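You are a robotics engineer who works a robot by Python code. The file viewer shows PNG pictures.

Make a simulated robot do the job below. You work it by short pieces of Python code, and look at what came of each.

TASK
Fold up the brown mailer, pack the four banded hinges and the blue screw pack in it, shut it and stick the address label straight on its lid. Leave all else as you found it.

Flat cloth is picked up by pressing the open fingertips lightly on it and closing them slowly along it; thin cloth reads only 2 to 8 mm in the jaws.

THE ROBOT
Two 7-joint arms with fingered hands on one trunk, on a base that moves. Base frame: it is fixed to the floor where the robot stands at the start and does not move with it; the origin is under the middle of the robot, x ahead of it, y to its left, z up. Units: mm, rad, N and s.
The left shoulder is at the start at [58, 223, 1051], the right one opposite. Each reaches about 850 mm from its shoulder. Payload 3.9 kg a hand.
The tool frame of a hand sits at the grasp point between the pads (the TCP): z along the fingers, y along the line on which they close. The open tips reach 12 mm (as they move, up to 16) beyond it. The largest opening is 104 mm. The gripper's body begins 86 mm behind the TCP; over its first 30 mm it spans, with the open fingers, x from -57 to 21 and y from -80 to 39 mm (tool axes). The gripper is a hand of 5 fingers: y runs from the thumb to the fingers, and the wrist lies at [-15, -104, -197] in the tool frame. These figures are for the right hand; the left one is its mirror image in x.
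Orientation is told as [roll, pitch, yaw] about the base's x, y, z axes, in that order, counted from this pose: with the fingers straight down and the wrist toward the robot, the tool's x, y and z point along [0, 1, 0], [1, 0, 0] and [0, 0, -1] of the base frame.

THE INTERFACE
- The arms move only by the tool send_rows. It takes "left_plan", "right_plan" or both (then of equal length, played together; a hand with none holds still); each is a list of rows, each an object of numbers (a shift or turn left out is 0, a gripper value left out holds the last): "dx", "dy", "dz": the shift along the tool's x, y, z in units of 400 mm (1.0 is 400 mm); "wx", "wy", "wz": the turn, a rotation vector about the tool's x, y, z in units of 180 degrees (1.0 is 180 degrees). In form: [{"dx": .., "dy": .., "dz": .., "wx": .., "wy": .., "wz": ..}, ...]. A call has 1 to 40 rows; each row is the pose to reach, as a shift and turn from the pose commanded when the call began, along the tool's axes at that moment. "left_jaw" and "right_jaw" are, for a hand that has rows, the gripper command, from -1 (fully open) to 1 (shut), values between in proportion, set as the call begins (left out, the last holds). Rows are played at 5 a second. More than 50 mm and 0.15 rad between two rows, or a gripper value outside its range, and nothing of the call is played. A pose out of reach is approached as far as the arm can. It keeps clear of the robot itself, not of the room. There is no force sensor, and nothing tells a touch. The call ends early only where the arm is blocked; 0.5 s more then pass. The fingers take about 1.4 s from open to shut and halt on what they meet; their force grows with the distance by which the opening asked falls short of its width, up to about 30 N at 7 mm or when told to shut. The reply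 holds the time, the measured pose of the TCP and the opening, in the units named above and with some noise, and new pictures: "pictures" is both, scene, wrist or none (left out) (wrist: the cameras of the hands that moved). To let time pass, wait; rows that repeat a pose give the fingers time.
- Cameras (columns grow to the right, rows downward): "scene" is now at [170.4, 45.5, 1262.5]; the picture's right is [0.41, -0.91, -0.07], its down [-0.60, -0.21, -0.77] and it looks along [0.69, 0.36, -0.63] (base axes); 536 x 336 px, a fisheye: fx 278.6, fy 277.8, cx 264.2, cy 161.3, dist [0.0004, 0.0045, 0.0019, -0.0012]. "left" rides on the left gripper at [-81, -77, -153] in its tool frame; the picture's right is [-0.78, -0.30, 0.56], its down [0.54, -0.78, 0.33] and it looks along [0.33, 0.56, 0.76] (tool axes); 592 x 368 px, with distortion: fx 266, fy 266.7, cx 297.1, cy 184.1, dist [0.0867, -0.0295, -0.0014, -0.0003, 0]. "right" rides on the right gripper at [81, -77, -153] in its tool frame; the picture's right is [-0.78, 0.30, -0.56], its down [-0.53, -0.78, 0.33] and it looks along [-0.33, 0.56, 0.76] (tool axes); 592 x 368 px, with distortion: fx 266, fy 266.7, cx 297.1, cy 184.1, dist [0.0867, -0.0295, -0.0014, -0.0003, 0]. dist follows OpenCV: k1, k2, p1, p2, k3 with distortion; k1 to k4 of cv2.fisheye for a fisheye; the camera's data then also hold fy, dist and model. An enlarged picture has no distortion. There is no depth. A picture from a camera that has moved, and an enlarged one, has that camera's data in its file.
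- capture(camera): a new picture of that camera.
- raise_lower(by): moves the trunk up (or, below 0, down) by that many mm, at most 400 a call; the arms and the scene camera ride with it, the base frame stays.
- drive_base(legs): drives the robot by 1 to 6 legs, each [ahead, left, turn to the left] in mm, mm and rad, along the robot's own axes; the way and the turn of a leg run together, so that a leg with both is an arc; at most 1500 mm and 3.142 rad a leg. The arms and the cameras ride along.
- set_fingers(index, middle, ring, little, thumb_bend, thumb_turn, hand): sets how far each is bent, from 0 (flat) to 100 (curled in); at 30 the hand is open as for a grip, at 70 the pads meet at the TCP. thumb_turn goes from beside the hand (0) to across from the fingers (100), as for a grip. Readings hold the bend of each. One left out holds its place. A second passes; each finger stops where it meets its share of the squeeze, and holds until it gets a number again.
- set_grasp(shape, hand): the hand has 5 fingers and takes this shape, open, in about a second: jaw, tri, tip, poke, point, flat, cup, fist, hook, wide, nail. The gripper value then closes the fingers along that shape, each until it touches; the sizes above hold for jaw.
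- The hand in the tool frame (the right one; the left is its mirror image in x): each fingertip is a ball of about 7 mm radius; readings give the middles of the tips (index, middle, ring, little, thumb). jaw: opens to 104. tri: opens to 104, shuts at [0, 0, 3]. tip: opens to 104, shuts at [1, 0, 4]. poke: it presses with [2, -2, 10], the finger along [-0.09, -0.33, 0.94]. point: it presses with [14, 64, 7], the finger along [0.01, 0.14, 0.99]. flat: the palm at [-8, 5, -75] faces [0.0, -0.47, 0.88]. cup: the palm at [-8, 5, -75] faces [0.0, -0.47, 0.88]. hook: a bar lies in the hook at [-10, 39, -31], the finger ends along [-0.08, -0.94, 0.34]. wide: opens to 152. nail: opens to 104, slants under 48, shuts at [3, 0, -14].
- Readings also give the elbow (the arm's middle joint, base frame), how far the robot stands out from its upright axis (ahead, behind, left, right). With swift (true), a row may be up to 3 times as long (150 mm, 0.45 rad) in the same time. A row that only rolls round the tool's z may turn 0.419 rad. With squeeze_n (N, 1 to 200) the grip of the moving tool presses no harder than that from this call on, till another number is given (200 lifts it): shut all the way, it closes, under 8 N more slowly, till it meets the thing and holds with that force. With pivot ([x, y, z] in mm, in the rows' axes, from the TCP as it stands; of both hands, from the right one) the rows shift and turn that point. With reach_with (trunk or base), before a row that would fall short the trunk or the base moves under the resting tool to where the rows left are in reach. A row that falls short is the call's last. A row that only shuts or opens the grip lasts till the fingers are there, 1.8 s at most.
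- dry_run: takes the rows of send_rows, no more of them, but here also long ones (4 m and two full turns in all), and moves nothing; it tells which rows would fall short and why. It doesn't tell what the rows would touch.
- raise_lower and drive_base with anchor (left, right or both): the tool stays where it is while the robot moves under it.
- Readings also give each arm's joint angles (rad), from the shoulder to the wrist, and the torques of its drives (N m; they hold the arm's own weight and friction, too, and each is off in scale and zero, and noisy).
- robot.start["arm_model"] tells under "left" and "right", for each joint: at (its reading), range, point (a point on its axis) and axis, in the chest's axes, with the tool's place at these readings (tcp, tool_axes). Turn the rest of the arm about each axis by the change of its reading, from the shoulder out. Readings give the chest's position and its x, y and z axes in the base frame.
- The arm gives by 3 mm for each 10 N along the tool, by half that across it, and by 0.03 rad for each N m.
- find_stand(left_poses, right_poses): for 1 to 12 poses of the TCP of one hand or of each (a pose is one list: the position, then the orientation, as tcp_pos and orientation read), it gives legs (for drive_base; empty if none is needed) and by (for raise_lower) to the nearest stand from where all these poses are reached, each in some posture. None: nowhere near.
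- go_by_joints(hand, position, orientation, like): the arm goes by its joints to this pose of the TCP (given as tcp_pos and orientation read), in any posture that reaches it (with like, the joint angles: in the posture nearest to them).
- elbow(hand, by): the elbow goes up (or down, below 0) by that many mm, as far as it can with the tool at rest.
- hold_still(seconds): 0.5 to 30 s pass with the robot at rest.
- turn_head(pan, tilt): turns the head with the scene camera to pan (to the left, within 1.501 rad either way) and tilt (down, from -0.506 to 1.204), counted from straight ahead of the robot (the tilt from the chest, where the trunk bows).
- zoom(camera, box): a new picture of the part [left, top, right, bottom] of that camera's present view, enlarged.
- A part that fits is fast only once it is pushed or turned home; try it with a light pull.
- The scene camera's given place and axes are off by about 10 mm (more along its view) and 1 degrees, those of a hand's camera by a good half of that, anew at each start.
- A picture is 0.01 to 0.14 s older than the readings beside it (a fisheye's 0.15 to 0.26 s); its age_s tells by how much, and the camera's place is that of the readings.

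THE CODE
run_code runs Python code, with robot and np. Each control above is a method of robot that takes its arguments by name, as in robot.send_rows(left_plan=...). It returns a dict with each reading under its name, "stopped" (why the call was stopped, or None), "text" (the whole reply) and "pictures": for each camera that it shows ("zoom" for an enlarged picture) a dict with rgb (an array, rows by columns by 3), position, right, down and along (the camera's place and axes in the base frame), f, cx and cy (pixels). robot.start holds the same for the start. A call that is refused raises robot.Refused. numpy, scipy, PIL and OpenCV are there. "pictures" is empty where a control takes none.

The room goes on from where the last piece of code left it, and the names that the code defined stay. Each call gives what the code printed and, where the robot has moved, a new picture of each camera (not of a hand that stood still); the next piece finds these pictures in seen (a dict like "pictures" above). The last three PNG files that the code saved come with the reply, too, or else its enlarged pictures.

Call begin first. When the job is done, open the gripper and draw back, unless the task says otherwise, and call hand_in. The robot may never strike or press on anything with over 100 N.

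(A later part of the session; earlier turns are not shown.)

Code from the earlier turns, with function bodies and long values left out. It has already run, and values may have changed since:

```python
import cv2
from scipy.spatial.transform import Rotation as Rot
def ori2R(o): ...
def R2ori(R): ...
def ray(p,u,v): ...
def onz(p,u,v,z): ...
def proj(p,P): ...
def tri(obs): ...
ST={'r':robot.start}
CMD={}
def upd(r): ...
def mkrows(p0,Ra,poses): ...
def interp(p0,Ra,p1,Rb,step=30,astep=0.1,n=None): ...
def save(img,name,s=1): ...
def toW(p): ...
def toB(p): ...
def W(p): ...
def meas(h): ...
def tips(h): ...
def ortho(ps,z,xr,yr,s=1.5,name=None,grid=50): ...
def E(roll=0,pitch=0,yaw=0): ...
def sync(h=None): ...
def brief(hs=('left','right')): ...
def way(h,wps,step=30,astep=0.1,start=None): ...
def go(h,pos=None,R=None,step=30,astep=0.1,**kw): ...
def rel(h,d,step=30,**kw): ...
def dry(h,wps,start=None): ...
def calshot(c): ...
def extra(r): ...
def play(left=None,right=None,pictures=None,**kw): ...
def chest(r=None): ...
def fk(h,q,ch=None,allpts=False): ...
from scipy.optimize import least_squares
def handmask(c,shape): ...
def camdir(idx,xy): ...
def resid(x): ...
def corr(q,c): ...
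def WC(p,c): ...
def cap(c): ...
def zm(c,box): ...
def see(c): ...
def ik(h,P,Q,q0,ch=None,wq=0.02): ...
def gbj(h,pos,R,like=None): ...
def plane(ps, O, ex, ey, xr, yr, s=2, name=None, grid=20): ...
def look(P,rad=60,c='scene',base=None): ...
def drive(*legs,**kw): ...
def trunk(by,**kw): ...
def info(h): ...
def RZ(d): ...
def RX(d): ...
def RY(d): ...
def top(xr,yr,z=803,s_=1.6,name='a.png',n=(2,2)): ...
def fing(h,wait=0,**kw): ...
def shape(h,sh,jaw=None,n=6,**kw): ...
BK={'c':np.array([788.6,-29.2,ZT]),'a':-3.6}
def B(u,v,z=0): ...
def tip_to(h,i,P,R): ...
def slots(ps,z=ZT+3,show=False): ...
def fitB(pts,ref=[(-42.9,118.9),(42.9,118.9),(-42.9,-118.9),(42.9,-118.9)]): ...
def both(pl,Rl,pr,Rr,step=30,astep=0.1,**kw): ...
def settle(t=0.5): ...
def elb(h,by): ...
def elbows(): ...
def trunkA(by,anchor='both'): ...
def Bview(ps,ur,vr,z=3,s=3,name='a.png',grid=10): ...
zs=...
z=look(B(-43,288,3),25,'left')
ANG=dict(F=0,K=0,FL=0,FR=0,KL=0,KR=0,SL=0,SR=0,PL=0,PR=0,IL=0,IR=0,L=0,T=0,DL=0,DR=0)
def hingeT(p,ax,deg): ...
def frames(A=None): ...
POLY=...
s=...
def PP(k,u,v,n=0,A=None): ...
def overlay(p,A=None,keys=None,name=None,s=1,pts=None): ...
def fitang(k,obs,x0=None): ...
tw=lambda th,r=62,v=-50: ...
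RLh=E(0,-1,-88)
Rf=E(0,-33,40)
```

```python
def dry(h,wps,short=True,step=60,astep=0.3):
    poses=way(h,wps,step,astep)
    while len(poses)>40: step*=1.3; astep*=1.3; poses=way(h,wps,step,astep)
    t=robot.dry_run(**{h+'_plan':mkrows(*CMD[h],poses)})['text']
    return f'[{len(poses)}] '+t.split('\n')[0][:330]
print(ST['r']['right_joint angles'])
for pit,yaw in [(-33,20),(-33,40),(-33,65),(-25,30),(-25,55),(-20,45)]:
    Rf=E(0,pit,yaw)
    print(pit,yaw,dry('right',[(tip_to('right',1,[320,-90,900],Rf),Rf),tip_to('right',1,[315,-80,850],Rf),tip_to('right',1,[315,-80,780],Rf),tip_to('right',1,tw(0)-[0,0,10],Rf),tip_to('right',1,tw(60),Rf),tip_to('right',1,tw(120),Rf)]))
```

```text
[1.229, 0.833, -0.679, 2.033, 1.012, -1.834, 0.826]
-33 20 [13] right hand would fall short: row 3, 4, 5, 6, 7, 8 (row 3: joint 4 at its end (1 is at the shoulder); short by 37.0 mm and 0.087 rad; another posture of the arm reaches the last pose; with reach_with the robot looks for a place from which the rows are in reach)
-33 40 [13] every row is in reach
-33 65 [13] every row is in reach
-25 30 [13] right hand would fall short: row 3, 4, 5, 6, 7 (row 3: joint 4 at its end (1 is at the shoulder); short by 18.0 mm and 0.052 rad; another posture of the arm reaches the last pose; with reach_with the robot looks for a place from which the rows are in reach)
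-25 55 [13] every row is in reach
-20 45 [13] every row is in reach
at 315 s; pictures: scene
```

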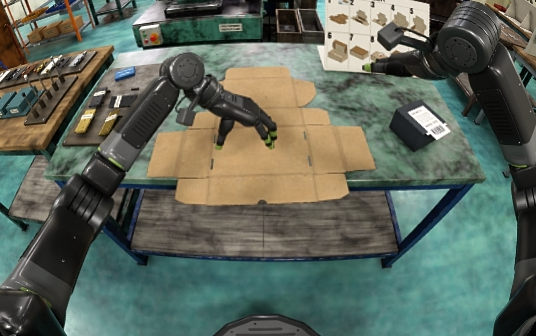

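```python
go('left',B(30,35,40),RLh); go('left',B(30,35,20),step=10); go('left',B(30,35,11),step=3); settle(); info('left')
Rf=E(0,-33,45)
play(right=way('right',[(tip_to('right',2,[315,-90,900],Rf),Rf),tip_to('right',2,[315,-80,850],Rf),tip_to('right',2,[315,-75,780],Rf)])); elbows()
go('right',tip_to('right',2,tw(0)-[0,0,8],Rf),step=10); info('right')
play(right=[(tip_to('right',2,tw(t),Rf),Rf) for t in range(0,61,6)]); settle(); info('right'); info('left')
s=cap('scene'); z=look(B(-60,0,30),210,base=s); _=overlay(z,{'F':60},name='a.png',s=1.5)
```

```text
left cmd [521.4  15.  810.5] err [-0.4 -0.2  2.7] tipz [11.8 11.  14.1 34.5 10.6] tq [11.51, -1.11, 3.31, 3.01, 0.38, 0.3, -0.05]
NOTE: ['right hand out of reach, approached as far as the arm can: row 7 (row 7: joint 4 at its end (1 is at the shoulder); short by 11.0 mm and 0.035 rad)']
BAD MOVE: None
right: p=[ 295.3 -165.5  894.9] ori=[  3.7 -21.5  28.9] err=[ 51.9 -63.3 188.3] aerr=[ -4.2  11.2 -14.4] w=95.9 bend=[0.0, 0.0, 0.0, 0.0, 32.0, 0.0]
Traceback (most recent call last):
  File "code43", line 4, in <module>
    play(right=way('right',[(tip_to('right',2,[315,-90,900],Rf),Rf),tip_to('right',2,[315,-80,850],Rf),tip_to('right',2,[315,-75,780],Rf)])); elbows()
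    ~~~~^^^^^^^^^^^^^^^^^^^^^^^^^^^^^^^^^^^^^^^^^^^^^^^^^^^^^^^^^^^^^^^^^^^^^^^^^^^^^^^^^^^^^^^^^^^^^^^^^^^^^^^^^^^^^^^^^^^^^^^^^^^^^^^^^^^^
  File "code12", line 27, in play
    raise RuntimeError('move stopped')
RuntimeError: move stopped
at 320 s; pictures: scene, right, left
```

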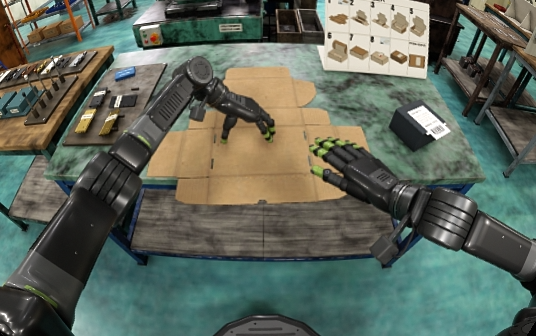

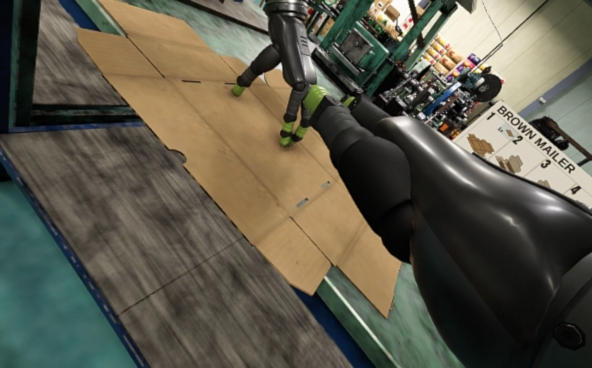

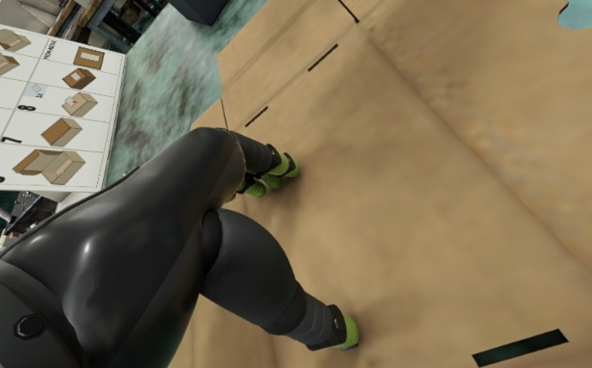

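```python
print(ST['r']['right_joint angles']); elbows(); print(tips('right'))
for pit,yaw in [(-33,45),(-33,60),(-28,55)]:
    Rf=E(0,pit,yaw)
    wps=[(tip_to('right',2,[370,-80,850],Rf),Rf),tip_to('right',2,[315,-70,825],Rf),tip_to('right',2,[315,-70,780],Rf),tip_to('right',2,tw(0)-[0,0,10],Rf),tip_to('right',2,tw(60),Rf),tip_to('right',2,tw(120),Rf)]
    print(pit,yaw,dry('right',wps,step=25,astep=0.1))
```

```text
[0.464, 1.11, -0.71, 2.51, 0.473, -0.918, 0.815]
elbows [ 243.  228. 1000.] [  21. -533.  995.]
[[ 360.041 -117.123  953.881]
 [ 382.169 -132.158  950.423]
 [ 384.516 -153.791  950.985]
 [ 374.506 -187.285  953.43 ]
 [ 307.434 -115.22   962.302]]
-33 45 [19] every row is in reach
-33 60 [19] every row is in reach
-28 55 [18] every row is in reach
at 321 s; pictures: scene
```

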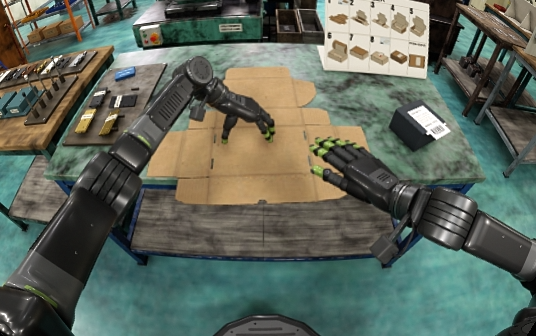

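```python
Rf=E(0,-33,45)
play(right=way('right',[(tip_to('right',2,[370,-80,850],Rf),Rf),tip_to('right',2,[315,-70,825],Rf),tip_to('right',2,[315,-70,780],Rf)],step=25)); elbows()
go('right',tip_to('right',2,tw(0)-[0,0,8],Rf),step=10); info('right')
play(right=[(tip_to('right',2,tw(t),Rf),Rf) for t in range(0,61,6)]); settle(); info('right'); info('left')
s=cap('scene'); z=look(B(-60,0,30),210,base=s); _=overlay(z,{'F':60},name='a.png',s=1.5)
```

```text
elbows [ 243.  228. 1000.] [ -71. -469.  891.]
right cmd [ 278.8 -101.   710.1] err [ 0.  -1.2 -1.9] tipz [-18.4 -18.1 -18.1 -19.3 -20.5] tq [5.63, 3.87, 3.72, 6.04, -0.15, 1.34, -0.09]
right cmd [ 301.6 -100.5  776.6] err [-0.2  0.6 -2.6] tipz [47.3 50.4 46.6 45.8 45.3] tq [10.1, 4.87, 7.58, 7.14, -0.71, 1.76, -0.08]
left cmd [521.4  15.  810.5] err [ 1.3 -1.2 10.8] tipz [19.4 19.7 21.9 42.5 20.7] tq [6.49, -1.0, -0.22, 0.93, -0.55, -1.17, -0.11]
at 329 s; pictures: scene, right, left, a.png
```

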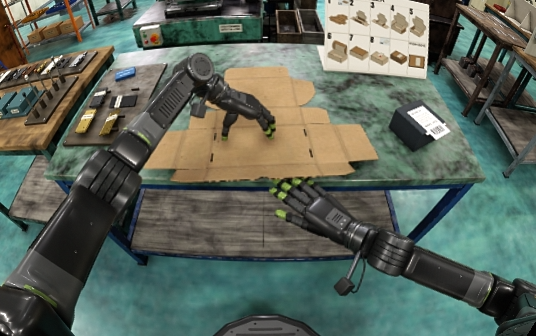

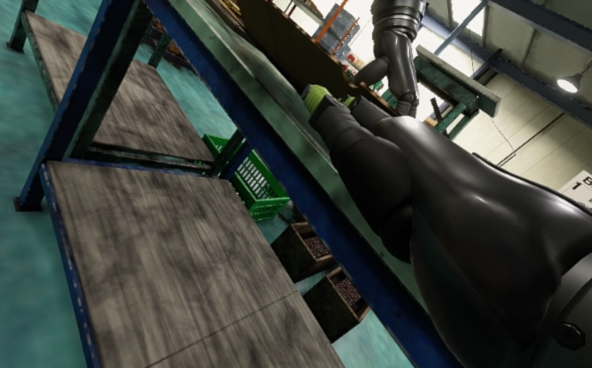

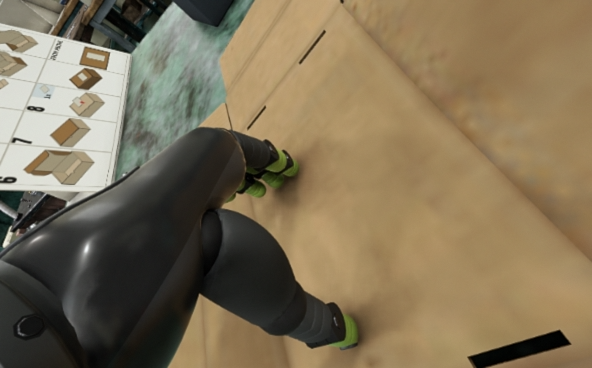

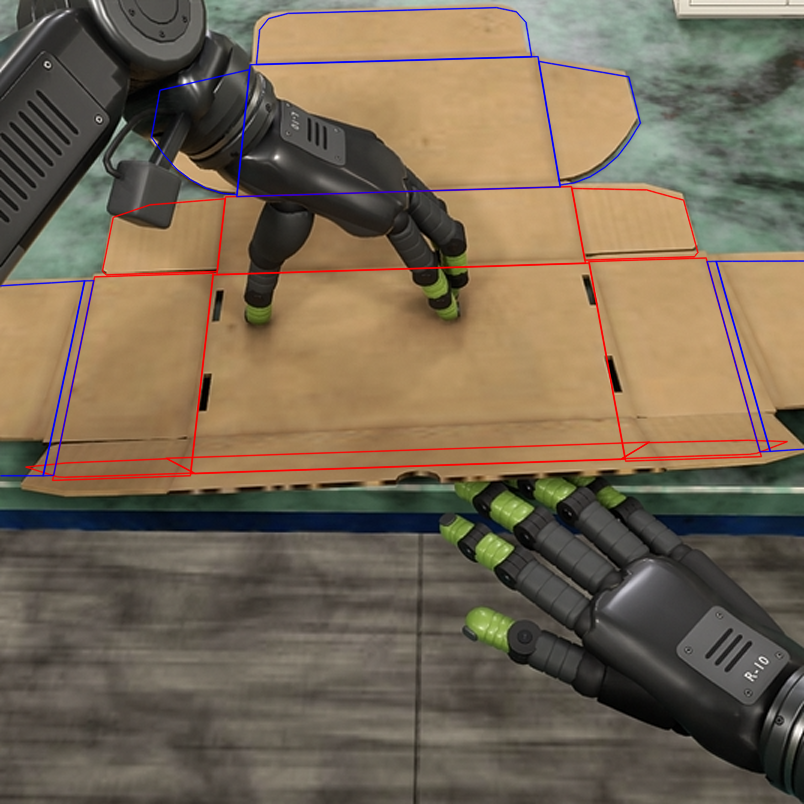

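```python
play(right=[(tip_to('right',2,tw(t),Rf),Rf) for t in range(54,-1,-6)]); go('right',tip_to('right',2,tw(0)-[25,0,10],Rf),step=10); settle(); info('right'); info('left')
s=cap('scene'); z=look(B(-60,0,30),210,base=s); _=overlay(z,{'F':0},name='a.png',s=1.5)
```

```text
right cmd [ 253.6 -100.3  708. ] err [ 1.7 -0.5 -1.2] tipz [-19.8 -18.2 -19.4 -21.2 -21.9] tq [4.04, 4.02, 3.52, 6.48, -0.2, 1.25, -0.11]
left cmd [521.4  15.  810.5] err [-1.1 -1.   3.2] tipz [12.6 11.1 14.1 34.5 11.4] tq [12.27, -1.4, 2.96, 2.62, 0.23, 0.02, 0.02]
at 337 s; pictures: scene, right, left, a.png
```

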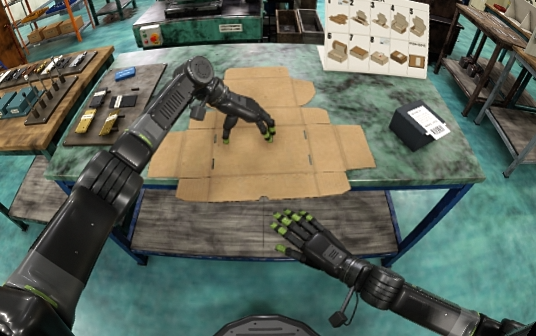

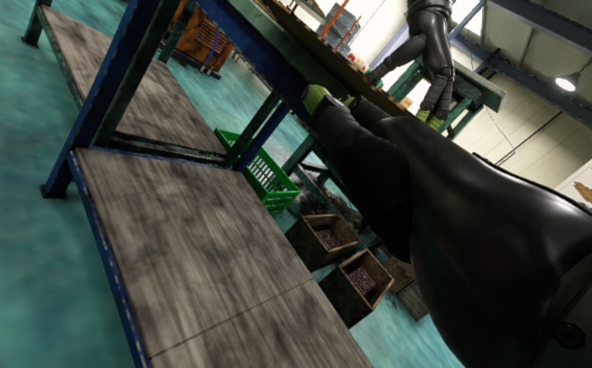

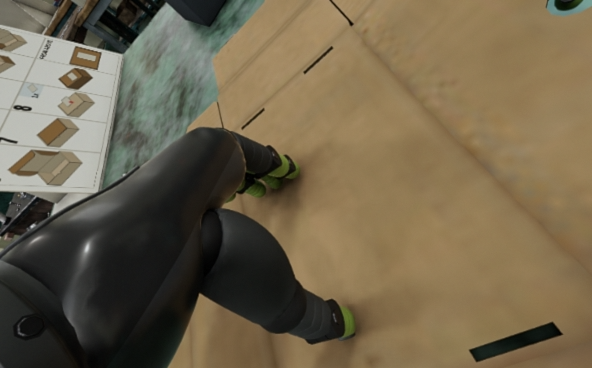

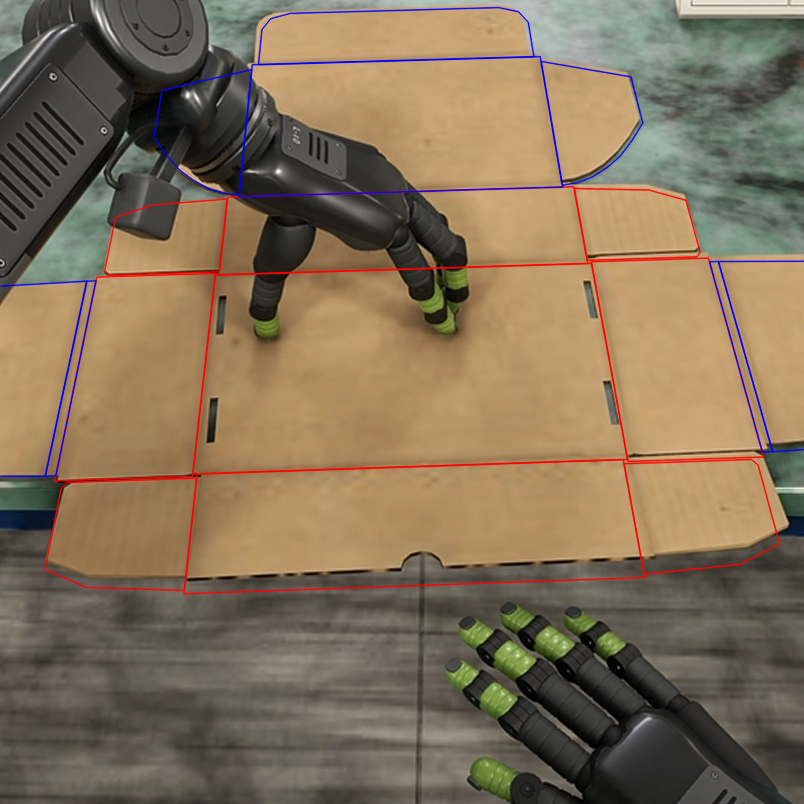

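```python
rel('left',[0,0,25],step=10); shape('left','jaw',-1,n=2)
go('left',B(-18,20,30),RLh,step=20); go('left',B(-18,20,16),step=7); go('left',B(-18,20,7.5),step=3); settle(); info('left')
go('right',tip_to('right',2,tw(0,66)-[0,0,5],Rf),step=10)
play(right=[(tip_to('right',2,tw(t,66),Rf),Rf) for t in range(0,61,6)]); settle(); info('right'); info('left')
s=cap('scene'); z=look(B(-60,0,30),210,base=s); _=overlay(z,{'F':60},name='a.png',s=1.5)
```

```text
left jaw [31.0, 30.0, 30.0, 30.0, 34.0, 97.0] [[-6.3, 57.0, 2.7], [11.8, 59.5, 4.2], [27.8, 58.3, 1.2], [43.4, 55.8, -19.2], [-0.1, -60.4, 1.1]] 97.8
left cmd [473.7  -1.  807. ] err [-1.3 -0.3  5.1] tipz [11.2 11.1 12.9 33.3 10.1] tq [9.28, -1.38, 3.06, 2.73, 0.4, -0.05, -0.03]
right cmd [299.4 -99.9 779.9] err [ 1.3 -0.4 -2.7] tipz [50.3 51.9 53.6 49.5 48.3] tq [9.69, 4.72, 6.91, 7.02, -0.66, 1.89, -0.14]
left cmd [473.7  -1.  807. ] err [ 0.1 -0.7  6.3] tipz [12.3 11.5 14.  34.4  9.9] tq [8.59, -0.57, 2.1, 1.93, -0.16, -0.65, 0.0]
at 353 s; pictures: scene, right, left, a.png
```

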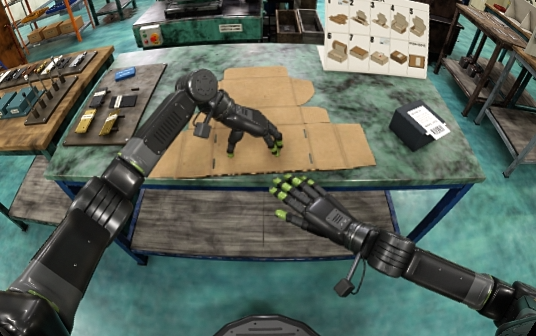

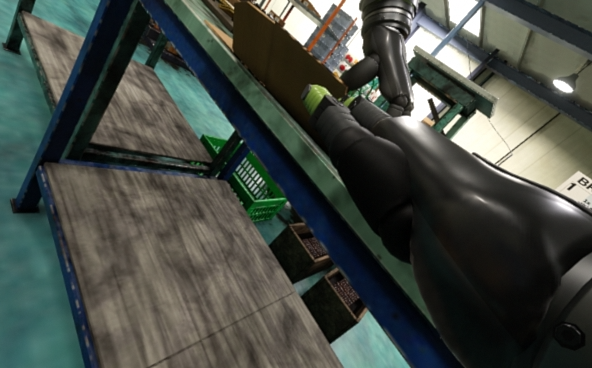

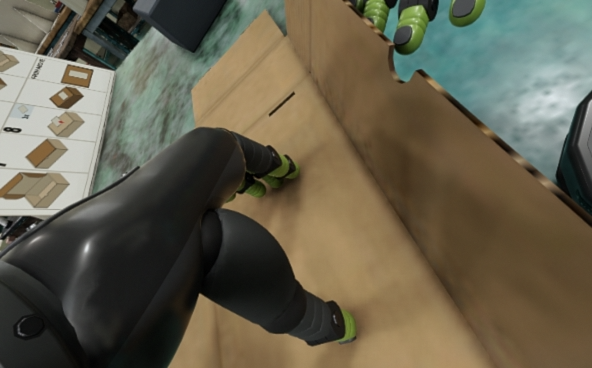

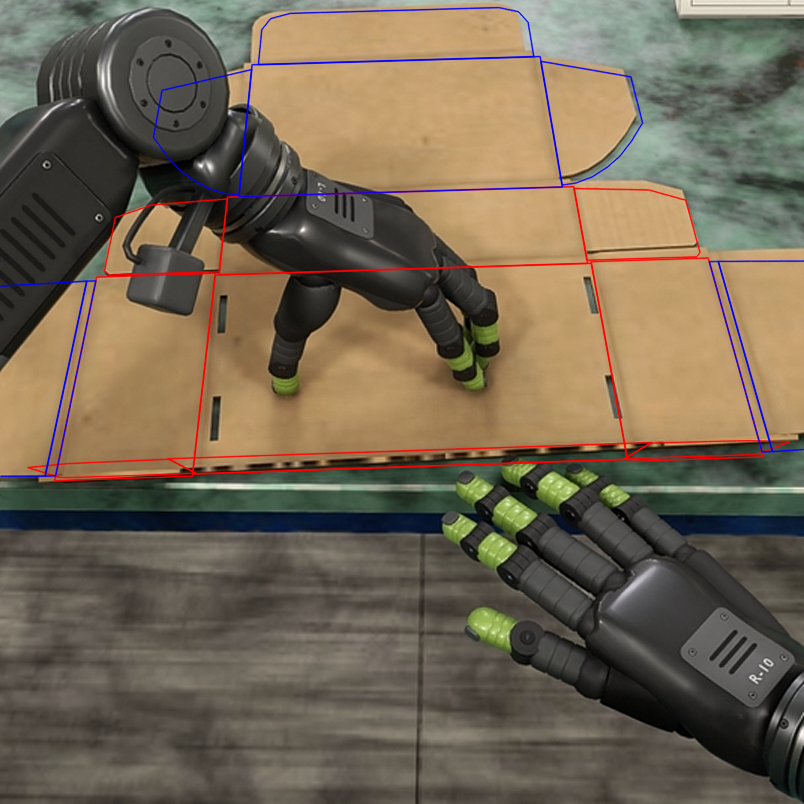

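```python
play(right=[(tip_to('right',2,tw(t,66),Rf),Rf) for t in range(64,113,4)]); settle(1); info('right'); info('left')
s=cap('scene'); z=look(B(-60,0,30),210,base=s); _=overlay(z,{'F':112},name='a.png',s=1.5)
play(right=[(tip_to('right',2,tw(t,66),Rf),Rf) for t in range(106,55,-10)]); settle(1)
s=cap('scene'); z=look(B(-60,0,30),210,base=s); _=overlay(z,{'F':90},name='b.png',s=1.5)
```

```text
right cmd [358.5 -96.  789.4] err [-1.   0.   0.6] tipz [64.1 66.  65.8 63.3 61.2] tq [9.06, 5.18, 5.2, 3.26, -0.08, 0.41, 0.0]
left cmd [473.7  -1.  807. ] err [0.1 0.9 6.2] tipz [12.2 11.6 13.9 34.4  9.9] tq [8.95, -1.71, 1.83, 2.01, 0.14, -0.59, 0.13]
at 365 s; pictures: scene, right, a.png, b.png
```

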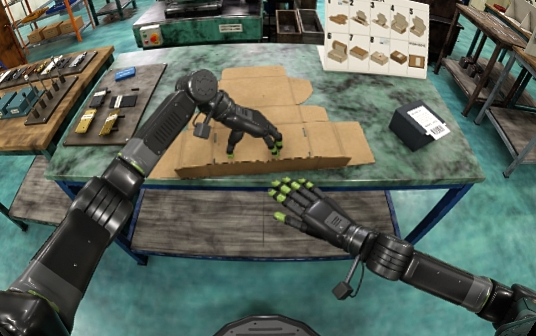

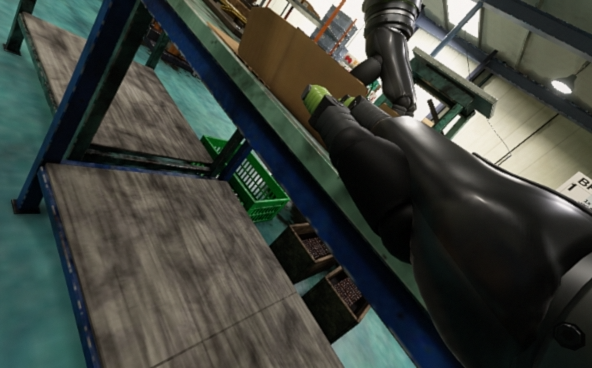

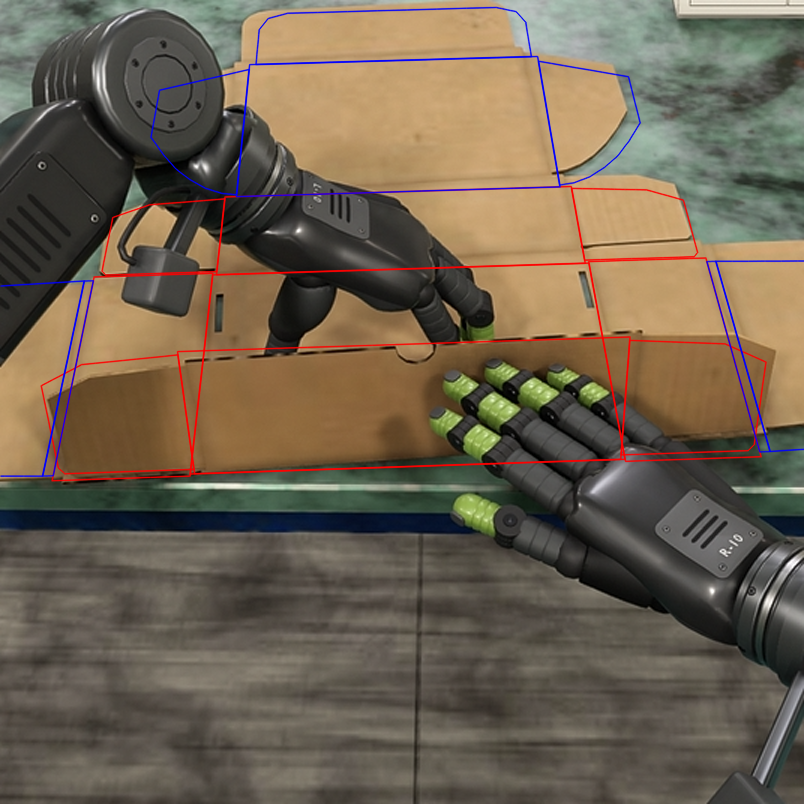

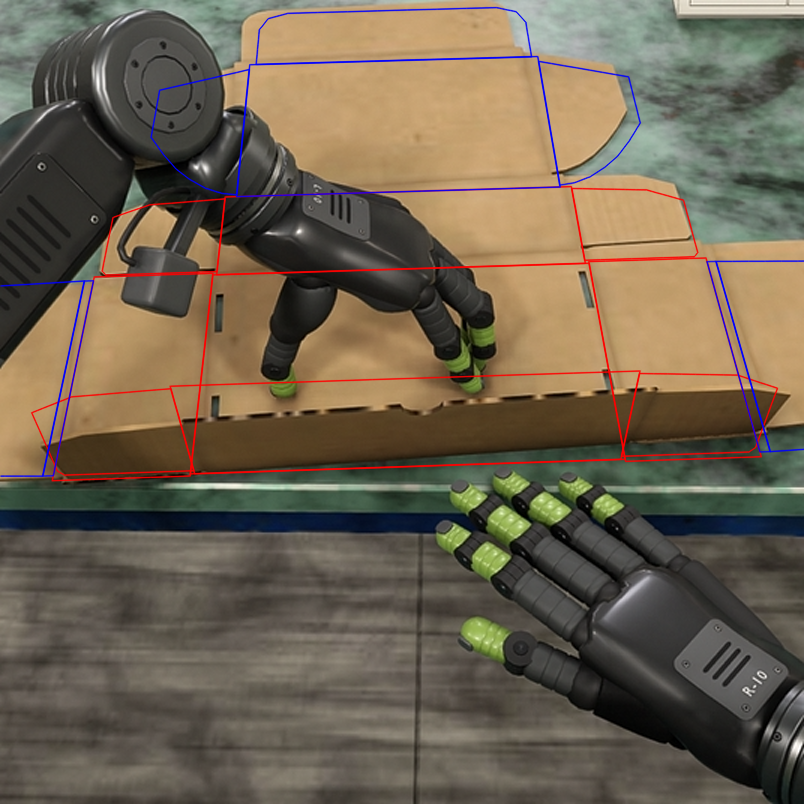

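```python
def fit(k,obs,sc=1.0):
    "k: names among x,y,a and angles; obs: (pic,px,py,panel,u,v[,n]) with pixel coords at scale sc"
    def get(n): return BK['c'][0] if n=='x' else BK['c'][1] if n=='y' else BK['c'][2] if n=='z' else BK['a'] if n=='a' else ANG[n]
    def put(x):
        for n,v in zip(k,x):
            if n in 'xyz': BK['c']=BK['c'].copy(); BK['c']['xyz'.index(n)]=v
            elif n=='a': BK['a']=v
            else: ANG[n]=v
    def f(x):
        put(x); return np.concatenate([proj(o[0],PP(o[3],o[4],o[5],o[6] if len(o)>6 else 0))[0]-[(o[1]+0.5)/sc-0.5,(o[2]+0.5)/sc-0.5] for o in obs])
    s=least_squares(f,[float(get(n)) for n in k],x_scale=1.0,diff_step=None); e=f(s.x); print(dict(zip(k,s.x.round(1).tolist())),'res',e.round(1))
ANG['F']=78
fit(['x','y','a'],[(z,219,314,'B',43,119,1.5),(z,586,290,'B',43,-119,1.5),(z,612,71,'DR',287,-182.5,1.5),(z,626,109,'DR',229,-182.5,1.5),(z,523,55,'L',317.5,-114.5,1.5)],1.5)
fit(['F'],[(z,183,422,'F',-159,122.5),(z,657,389,'F',-159,-122.5)],1.5)
_=overlay(z,name='b.png',s=1.5)
```

```text
{'x': 495.9, 'y': -23.0, 'a': 3.8} res [-1.   1.3  0.   1.8  0.8 -3.   1.   1.8 -0.7 -4.2]
{'F': 74.9} res [-2.1 -0.3 -1.3  0.5]
at 365 s; pictures: b.png
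```

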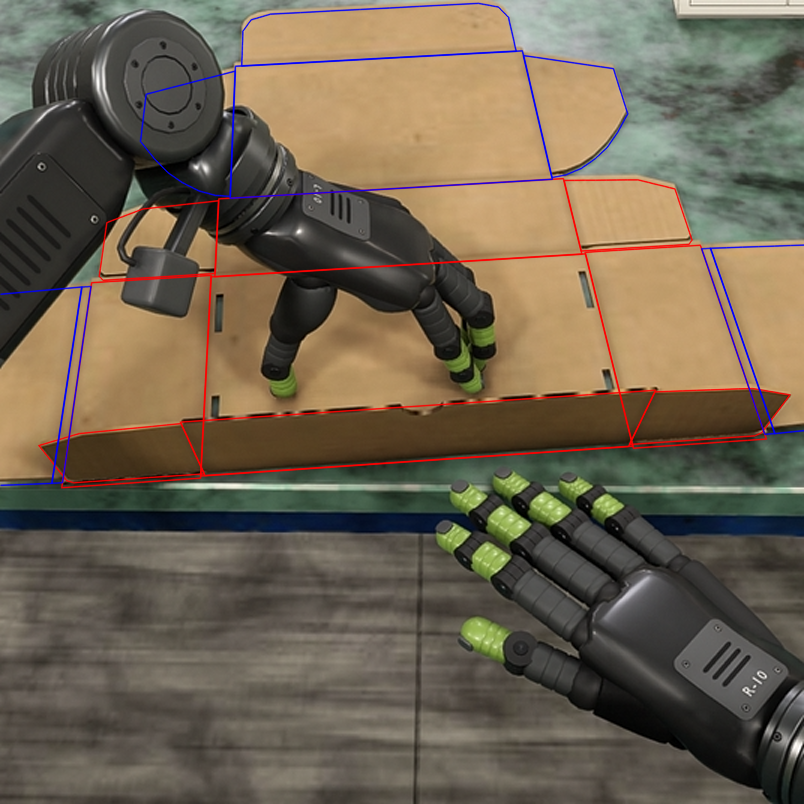

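```python
rel('left',[0,0,25],step=10); shape('left','jaw',-1,n=2)
RLh=E(0,-1,-86)
go('left',B(5,5,30),RLh,step=20); go('left',B(5,5,16),step=7); go('left',B(5,5,7.5),step=3); settle(); info('left')
Rf=E(0,-30,47)
go('right',tip_to('right',2,tw(65,66,-15),Rf),Rf,step=15)
play(right=[(tip_to('right',2,tw(t,66,-15),Rf),Rf) for t in range(70,125,3)]); settle(1.5); info('right'); info('left')
s=cap('scene'); z1=look(B(-60,0,30),210,base=s); _=overlay(z1,{'F':124},name='a.png',s=1.5)
play(right=[(tip_to('right',2,tw(t,66,-15),Rf),Rf) for t in range(118,55,-10)]); settle(1)
s=cap('scene'); z=look(B(-60,0,30),210,base=s); _=overlay(z,{'F':90},name='b.png',s=1.5)
```

```text
left jaw [31.0, 30.0, 30.0, 30.0, 34.0, 97.0] [[-6.3, 57.0, 2.7], [10.4, 58.9, 3.4], [27.8, 58.3, 1.2], [43.4, 55.8, -19.2], [0.2, -59.3, 1.6]] 97.7
left cmd [500.6 -17.6 807. ] err [-0.7 -0.5  6.4] tipz [12.8 11.1 14.5 35.  11.3] tq [9.77, -1.1, 2.62, 2.52, -0.16, 0.09, -0.06]
right cmd [371.6 -72.5 791.3] err [ 1.1  1.3 -0.6] tipz [60.7 62.  63.1 61.4 60.5] tq [10.05, 3.85, 6.06, 3.34, -0.29, 0.71, 0.02]
left cmd [500.6 -17.6 807. ] err [ 1.6 -1.5  5.7] tipz [12.  10.4 13.8 34.2 10.2] tq [9.75, -1.28, 2.65, 2.6, 0.01, -0.24, -0.01]
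at 387 s; pictures: scene, right, left, a.png, b.png
```

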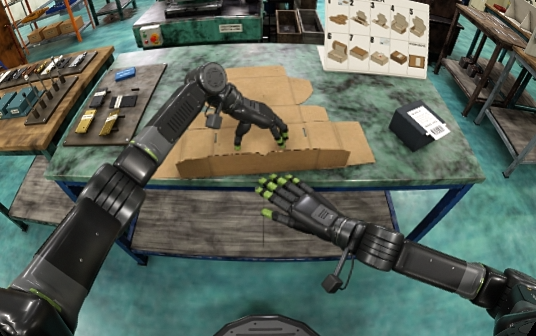

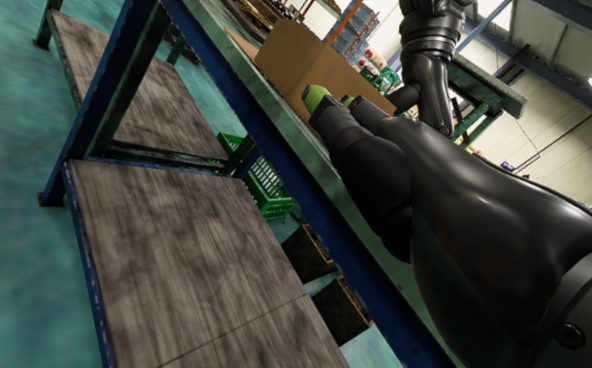

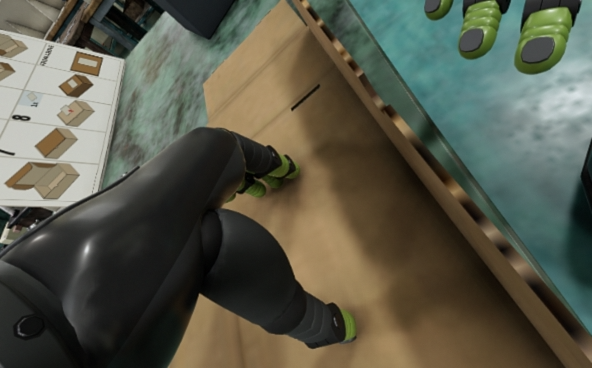

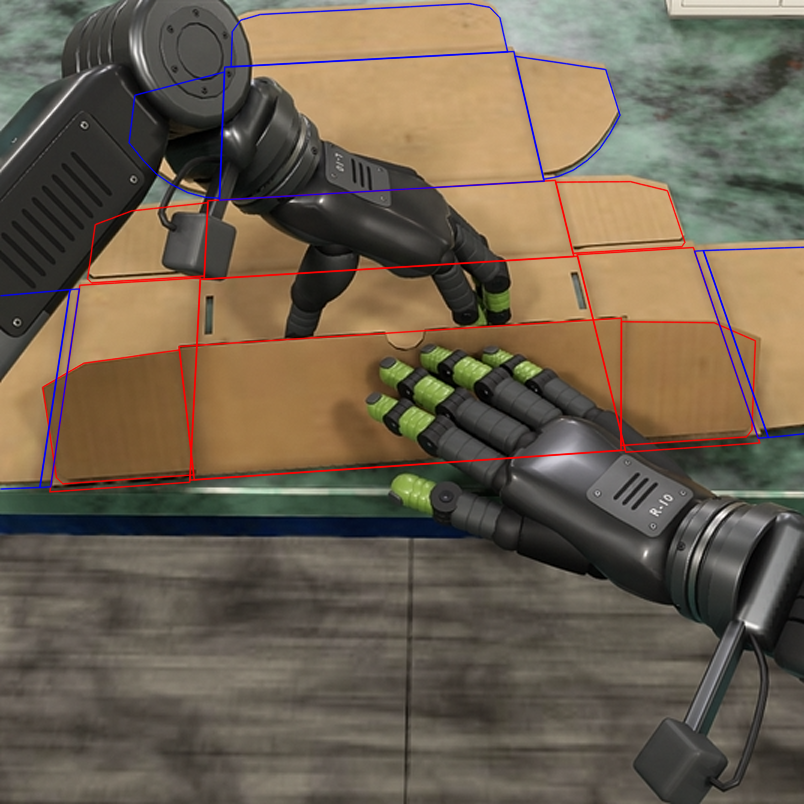

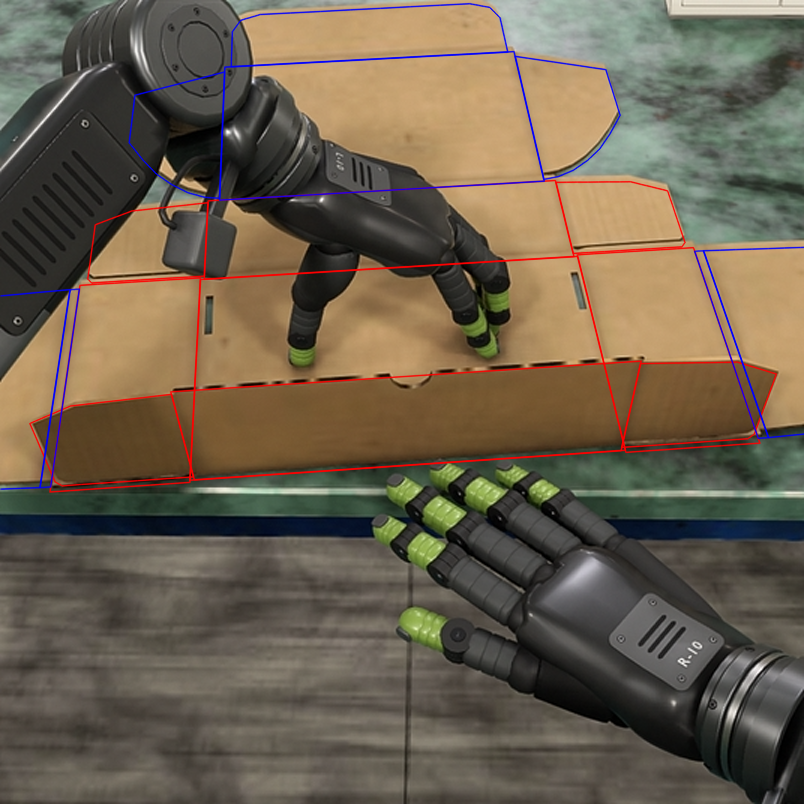

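```python
ANG['F']=90.5
rel('left',[0,0,30],step=10); rel('left',[0,0,80]); go('left',[450,280,980],E(0,0,-60))
play(right=way('right',[CMD['right'][0]+[0,-20,60],([400,-200,930],E(0,-10,30)),([430,-240,980],E(0,0,15))])); elbows()
shape('right','jaw',-0.3,n=2); shape('left','point',n=2); fing('left',0.8,index=0)
drive([100,0,0]); elbows()
upd(robot.turn_head(pan=0,tilt=0.75)); settle()
s=cap('scene'); z=look(B(30,0,30),260,base=s); _=overlay(z,name='a.png',s=2)
```

```text
elbows [ 149.  430. 1024.] [ 151. -497. 1068.]
right jaw [44.0, 44.0, 44.0, 44.0, 44.0, 99.0] [[6.2, 40.2, 3.8], [-10.9, 41.4, 4.1], [-28.7, 42.2, -0.3], [-42.8, 42.5, -13.4], [-0.3, -41.7, 3.0]] 67.3
left point [29.0, 100.0, 100.0, 100.0, 99.0, 87.0] [[-13.9, 63.3, -0.5], [11.5, -6.6, -57.5], [25.6, -10.2, -61.9], [36.7, -9.0, -66.6], [-18.1, 31.0, -27.4]] 95.9
left [0.0, 100.0, 100.0, 100.0, 99.0, 87.0] [[-11.4, 96.8, -24.7], [11.5, -6.6, -57.5], [25.6, -10.2, -61.9], [36.7, -9.0, -66.6], [-18.1, 31.0, -27.4]]
robot at [ 18.503 -22.918] 0.007000000000000006
elbows [ 254.  429. 1023.] [ 254. -495. 1070.]
at 411 s; pictures: scene, right, left, a.png
```

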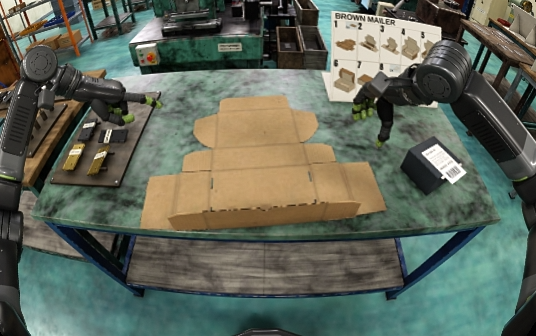

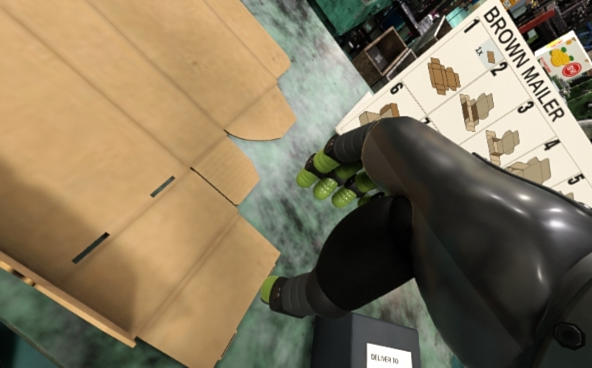

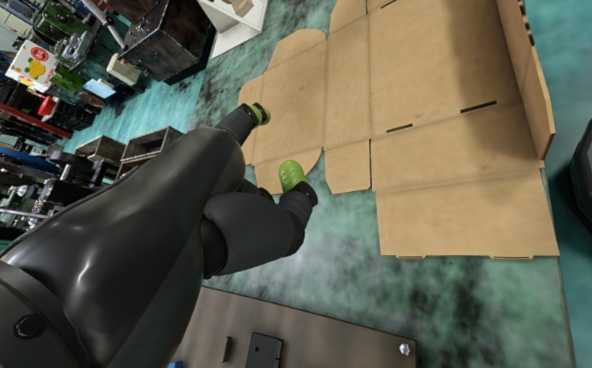

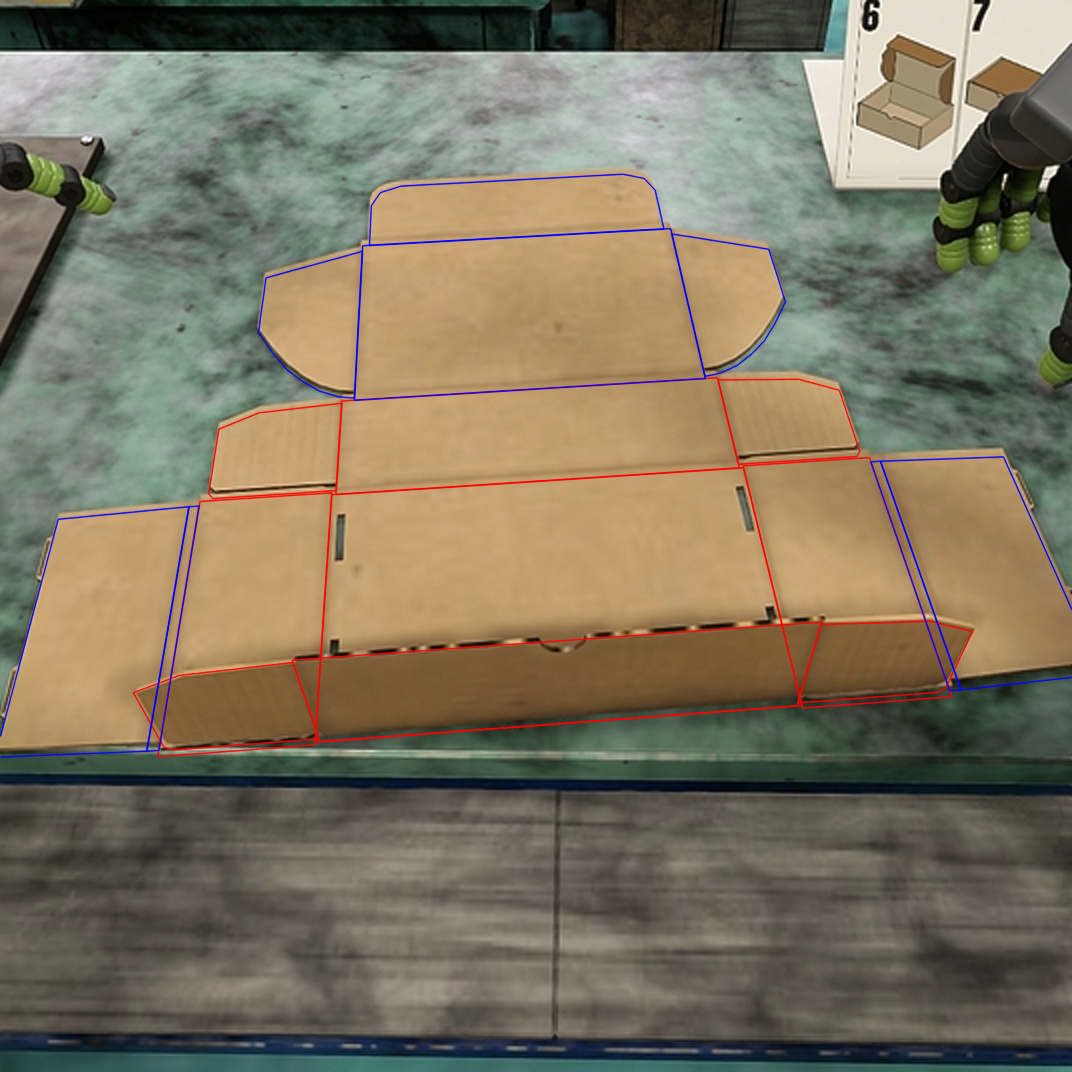

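```python
fit(['x','y','a','F'],[(z,340,537,'B',43,119,1.5),(z,745,508,'B',43,-119,1.5),(z,57,514,'IL',76,285.5,1.5),(z,1003,449,'IR',76,-285.5,1.5),(z,293,659,'F',-159,122.5),(z,824,619,'F',-159,-122.5)],2)
Rg=E(0,0,BK['a'])
pg=B(-81,15,42)
print(dry('right',[(pg+[0,0,90],Rg),pg,(pg+[15,0,15],E(0,-20,0))]))
Ri=E(0,-18,-92)
for P in ([660,230,900],[660,85,860],[600,85,900],[560,85,900]):
    print(dry('left',[(tip_to('left',0,[620,250,950],Ri),Ri),tip_to('left',0,P,Ri)]))
go('left',tip_to('left',0,[640,290,930],Ri),Ri); elbows()
go('right',pg+[0,0,90],Rg); go('right',pg,step=15); settle(); info('right'); elbows()
```

```text
{'x': 500.0, 'y': -23.5, 'a': 4.0, 'F': 88.1} res [-0.4  0.5 -0.1  0.6  0.9 -0.3 -0.6 -0.3  0.6  0.1 -0.5  0.1]
[9] every row is in reach
[5] left hand would fall short: row 3, 4, 5 (row 3: the arm is stretched; short by 34.0 mm and 0.157 rad; the last pose is in reach with the trunk moved by -200.0 mm; with reach_with the robot looks for a place from which the rows are in reach)
[7] left hand would fall short: row 3, 4, 5, 6, 7 (row 3: the arm is stretched; short by 34.0 mm and 0.157 rad; the last pose is in reach with the trunk moved by -200.0 mm; with reach_with the robot looks for a place from which the rows are in reach)
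[6] left hand would fall short: row 3, 4, 5 (row 3: the arm is stretched; short by 34.0 mm and 0.157 rad; another posture of the arm reaches the last pose; with reach_with the robot looks for a place from which the rows are in reach)
[7] left hand would fall short: row 3, 4 (row 3: the arm is stretched; short by 34.0 mm and 0.157 rad; another posture of the arm reaches the last pose; with reach_with the robot looks for a place from which the rows are in reach)
NOTE: ['left hand out of reach, approached as far as the arm can: row 5 (row 5: the arm is stretched; short by 14.0 mm and 0.052 rad)']
BAD MOVE: None
left: p=[616.8 338.  915.3] ori=[ -1.2 -11.5 -80.1] err=[-37.5 -36.   38.7] aerr=[ 6.4  1.6 11.6] w=50.2 bend=[0.0, 100.0, 100.0, 100.0, 99.0, 87.0]
Traceback (most recent call last):
  File "code52", line 9, in <module>
    go('left',tip_to('left',0,[640,290,930],Ri),Ri); elbows()
    ~~^^^^^^^^^^^^^^^^^^^^^^^^^^^^^^^^^^^^^^^^^^^^^
  File "code11", line 38, in go
    return play(**{h:way(h,[(pos,R)],step,astep)},**kw)
  File "code12", line 27, in play
    raise RuntimeError('move stopped')
RuntimeError: move stopped
at 412 s; pictures: scene, left
```

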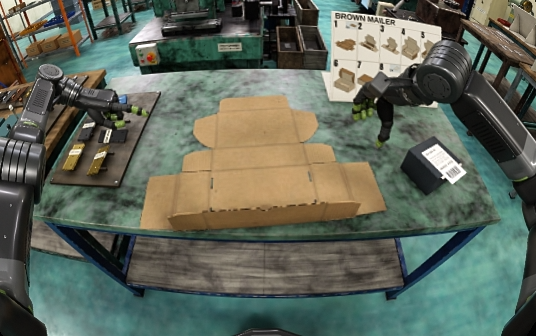

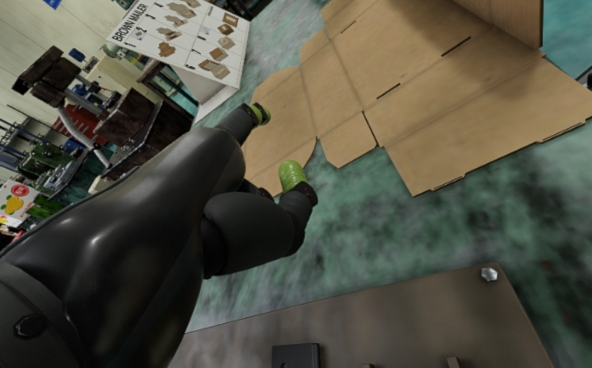

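```python
_play=play
def play(left=None,right=None,pictures=None,check=True,**kw):
    if check:
        P={'left':left,'right':right}; P={h:list(v) for h,v in P.items() if v}; n=max(len(v) for v in P.values())
        for h in P: P[h]+= [P[h][-1]]*(n-len(P[h]))
        idx=list(range(n)) if n<=40 else [int(round(i)) for i in np.linspace(0,n-1,40)]
        t=robot.dry_run(**{h+'_plan':mkrows(*CMD[h],[P[h][i] for i in idx]) for h in P})['text']
        if 'fall short' in t: raise RuntimeError('DRY: '+' | '.join(l[:400] for l in t.split('\n') if 'short' in l))
    r=_play(left,right,pictures,**kw)
    for h in ('left','right'):
        e=toW(r[h+'_elbow'])
        if e[0]>330 and e[2]<940: print('WARNING elbow low',h,e.round())
    return r
go('left',[500,230,1000],E(0,-10,-70))
go('right',[450,-200,1020],E(0,0,10))
drive([32,90,0]); trunk(-45); elbows()
for P in ([660,200,900],[660,200,860],[660,85,860],[600,85,900],[560,85,900]):
    print(dry('left',[(tip_to('left',0,[620,180,950],Ri),Ri),tip_to('left',0,P,Ri)]))
print(dry('right',[(pg+[0,0,90],Rg),pg,(pg+[15,0,15],E(0,-20,0))]))
```

```text
robot at [49.123 61.413] 0.007000000000000006
chest [  53.884   68.426 1088.5  ] [-205.0, 187.0]
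elbows [271. 533. 945.] [ 314. -383.  997.]
[5] every row is in reach
[5] every row is in reach
[6] every row is in reach
[5] every row is in reach
[6] every row is in reach
[7] right hand would fall short: row 7 (row 7: joint 4 at its end (1 is at the shoulder); short by 7.0 mm and 0.122 rad; the last pose is in reach with the trunk moved by 50.0 mm; with reach_with the robot looks for a place from which the rows are in reach)
at 421 s; pictures: scene, right, left
```

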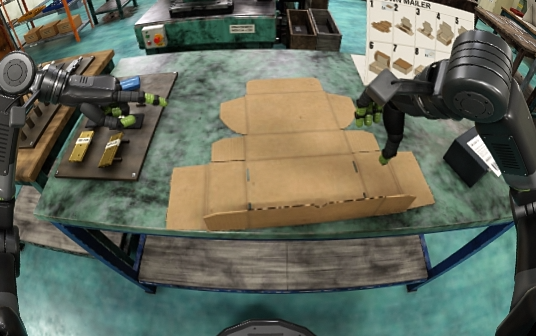

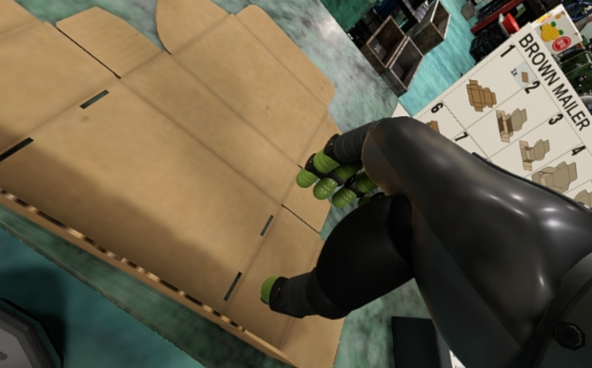

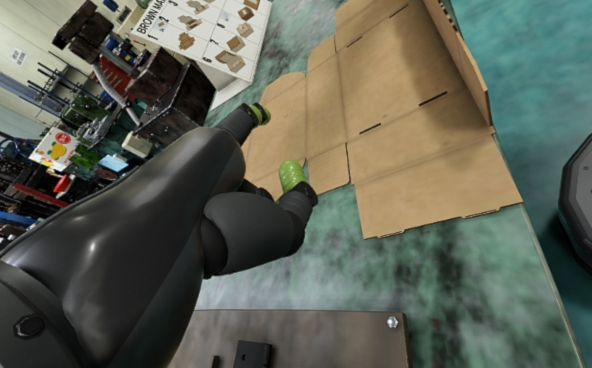

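```python
pg=B(-82,55,40)
def rotabout(pose,P,Rr,d=(0,0,0)):
    return (P+Rr@(pose[0]-P)+np.array(d,float),Rr@pose[1])
vax=RZ(BK['a'])[:,1]
def RV(d): return Rot.from_rotvec(vax*np.radians(d)).as_matrix()
tilt=rotabout((pg,Rg),B(-83,0,0),RV(-20),(15,0,15))
print(dry('right',[(pg+[0,0,90],Rg),pg,tilt]))
go('left',tip_to('left',0,[640,215,950],Ri),Ri); elb('left',70)
go('right',pg+[0,0,90],Rg); go('right',pg,step=15); settle(); info('right'); elbows()
play(right=[CMD['right']]*3,right_jaw=1,squeeze_n=25); settle(); brief(['right']); print(ST['r']['right_fingertips'])
```

```text
[7] every row is in reach
left elbow [ 369.276  461.328 1059.1  ] [1.588, 0.609, -1.415, 0.705, 2.402, -1.522, -1.552] [] None
right cmd [414.3  25.6 839.5] err [ 0.5 -1.1  2.3] tipz [38.6 38.4 42.9 56.1 39.2] tq [13.45, -0.56, 5.91, 0.88, -0.86, 0.03, -0.12]
elbows [ 369.  463. 1060.] [ 390. -287. 1067.]
right: p=[414.8  24.5 841.9] ori=[-0.3 -0.2  4. ] err=[ 0.5 -1.1  2.4] aerr=[-0.3 -0.3 -0.1] w=0.3 bend=[70.0, 71.0, 71.0, 72.0, 68.0, 100.0]
[[5.5, 1.8, 4.1], [-9.7, 2.8, 3.0], [-27.3, 2.0, 1.0], [-42.6, 2.0, -11.6], [1.3, -9.8, 3.1]]
at 432 s; pictures: scene, right, left
```

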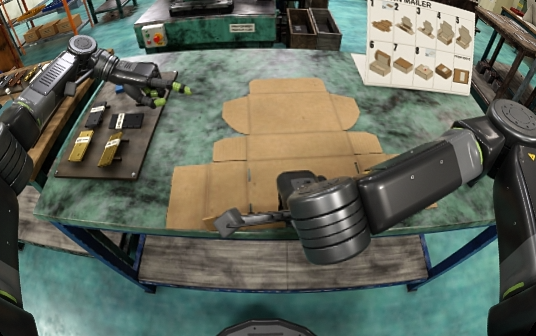

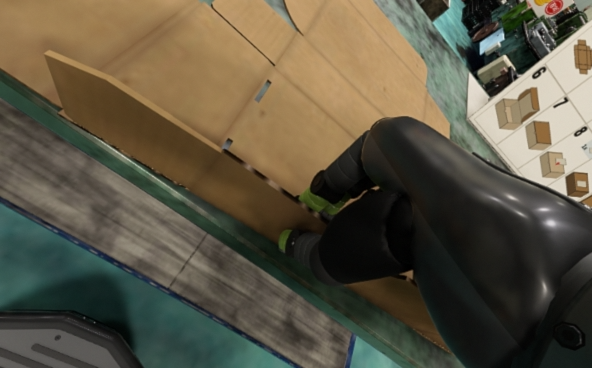

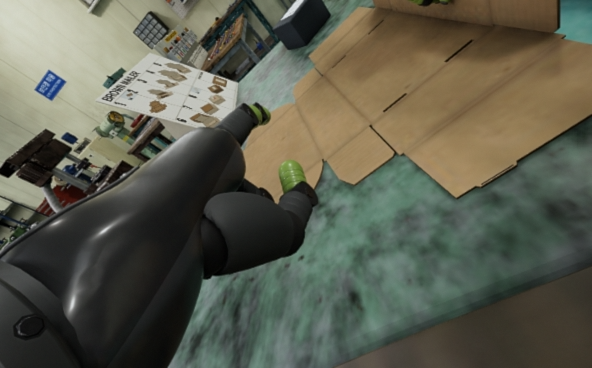

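```python
play(right=way('right',[tilt],step=8,astep=0.04)); settle(); brief(['right'])
s=cap('scene'); z=look(B(100,60,40),260,base=s); _=overlay(z,name='a.png',s=1.5)
```

```text
right: p=[417.4  25.8 851.5] ori=[ -0.3 -20.1   3.8] err=[ 1.8  1.1 -0.9] aerr=[-0.3 -0.1 -0.4] w=0.3 bend=[69.0, 71.0, 72.0, 72.0, 68.0, 100.0]
at 435 s; pictures: scene, right, a.png
```

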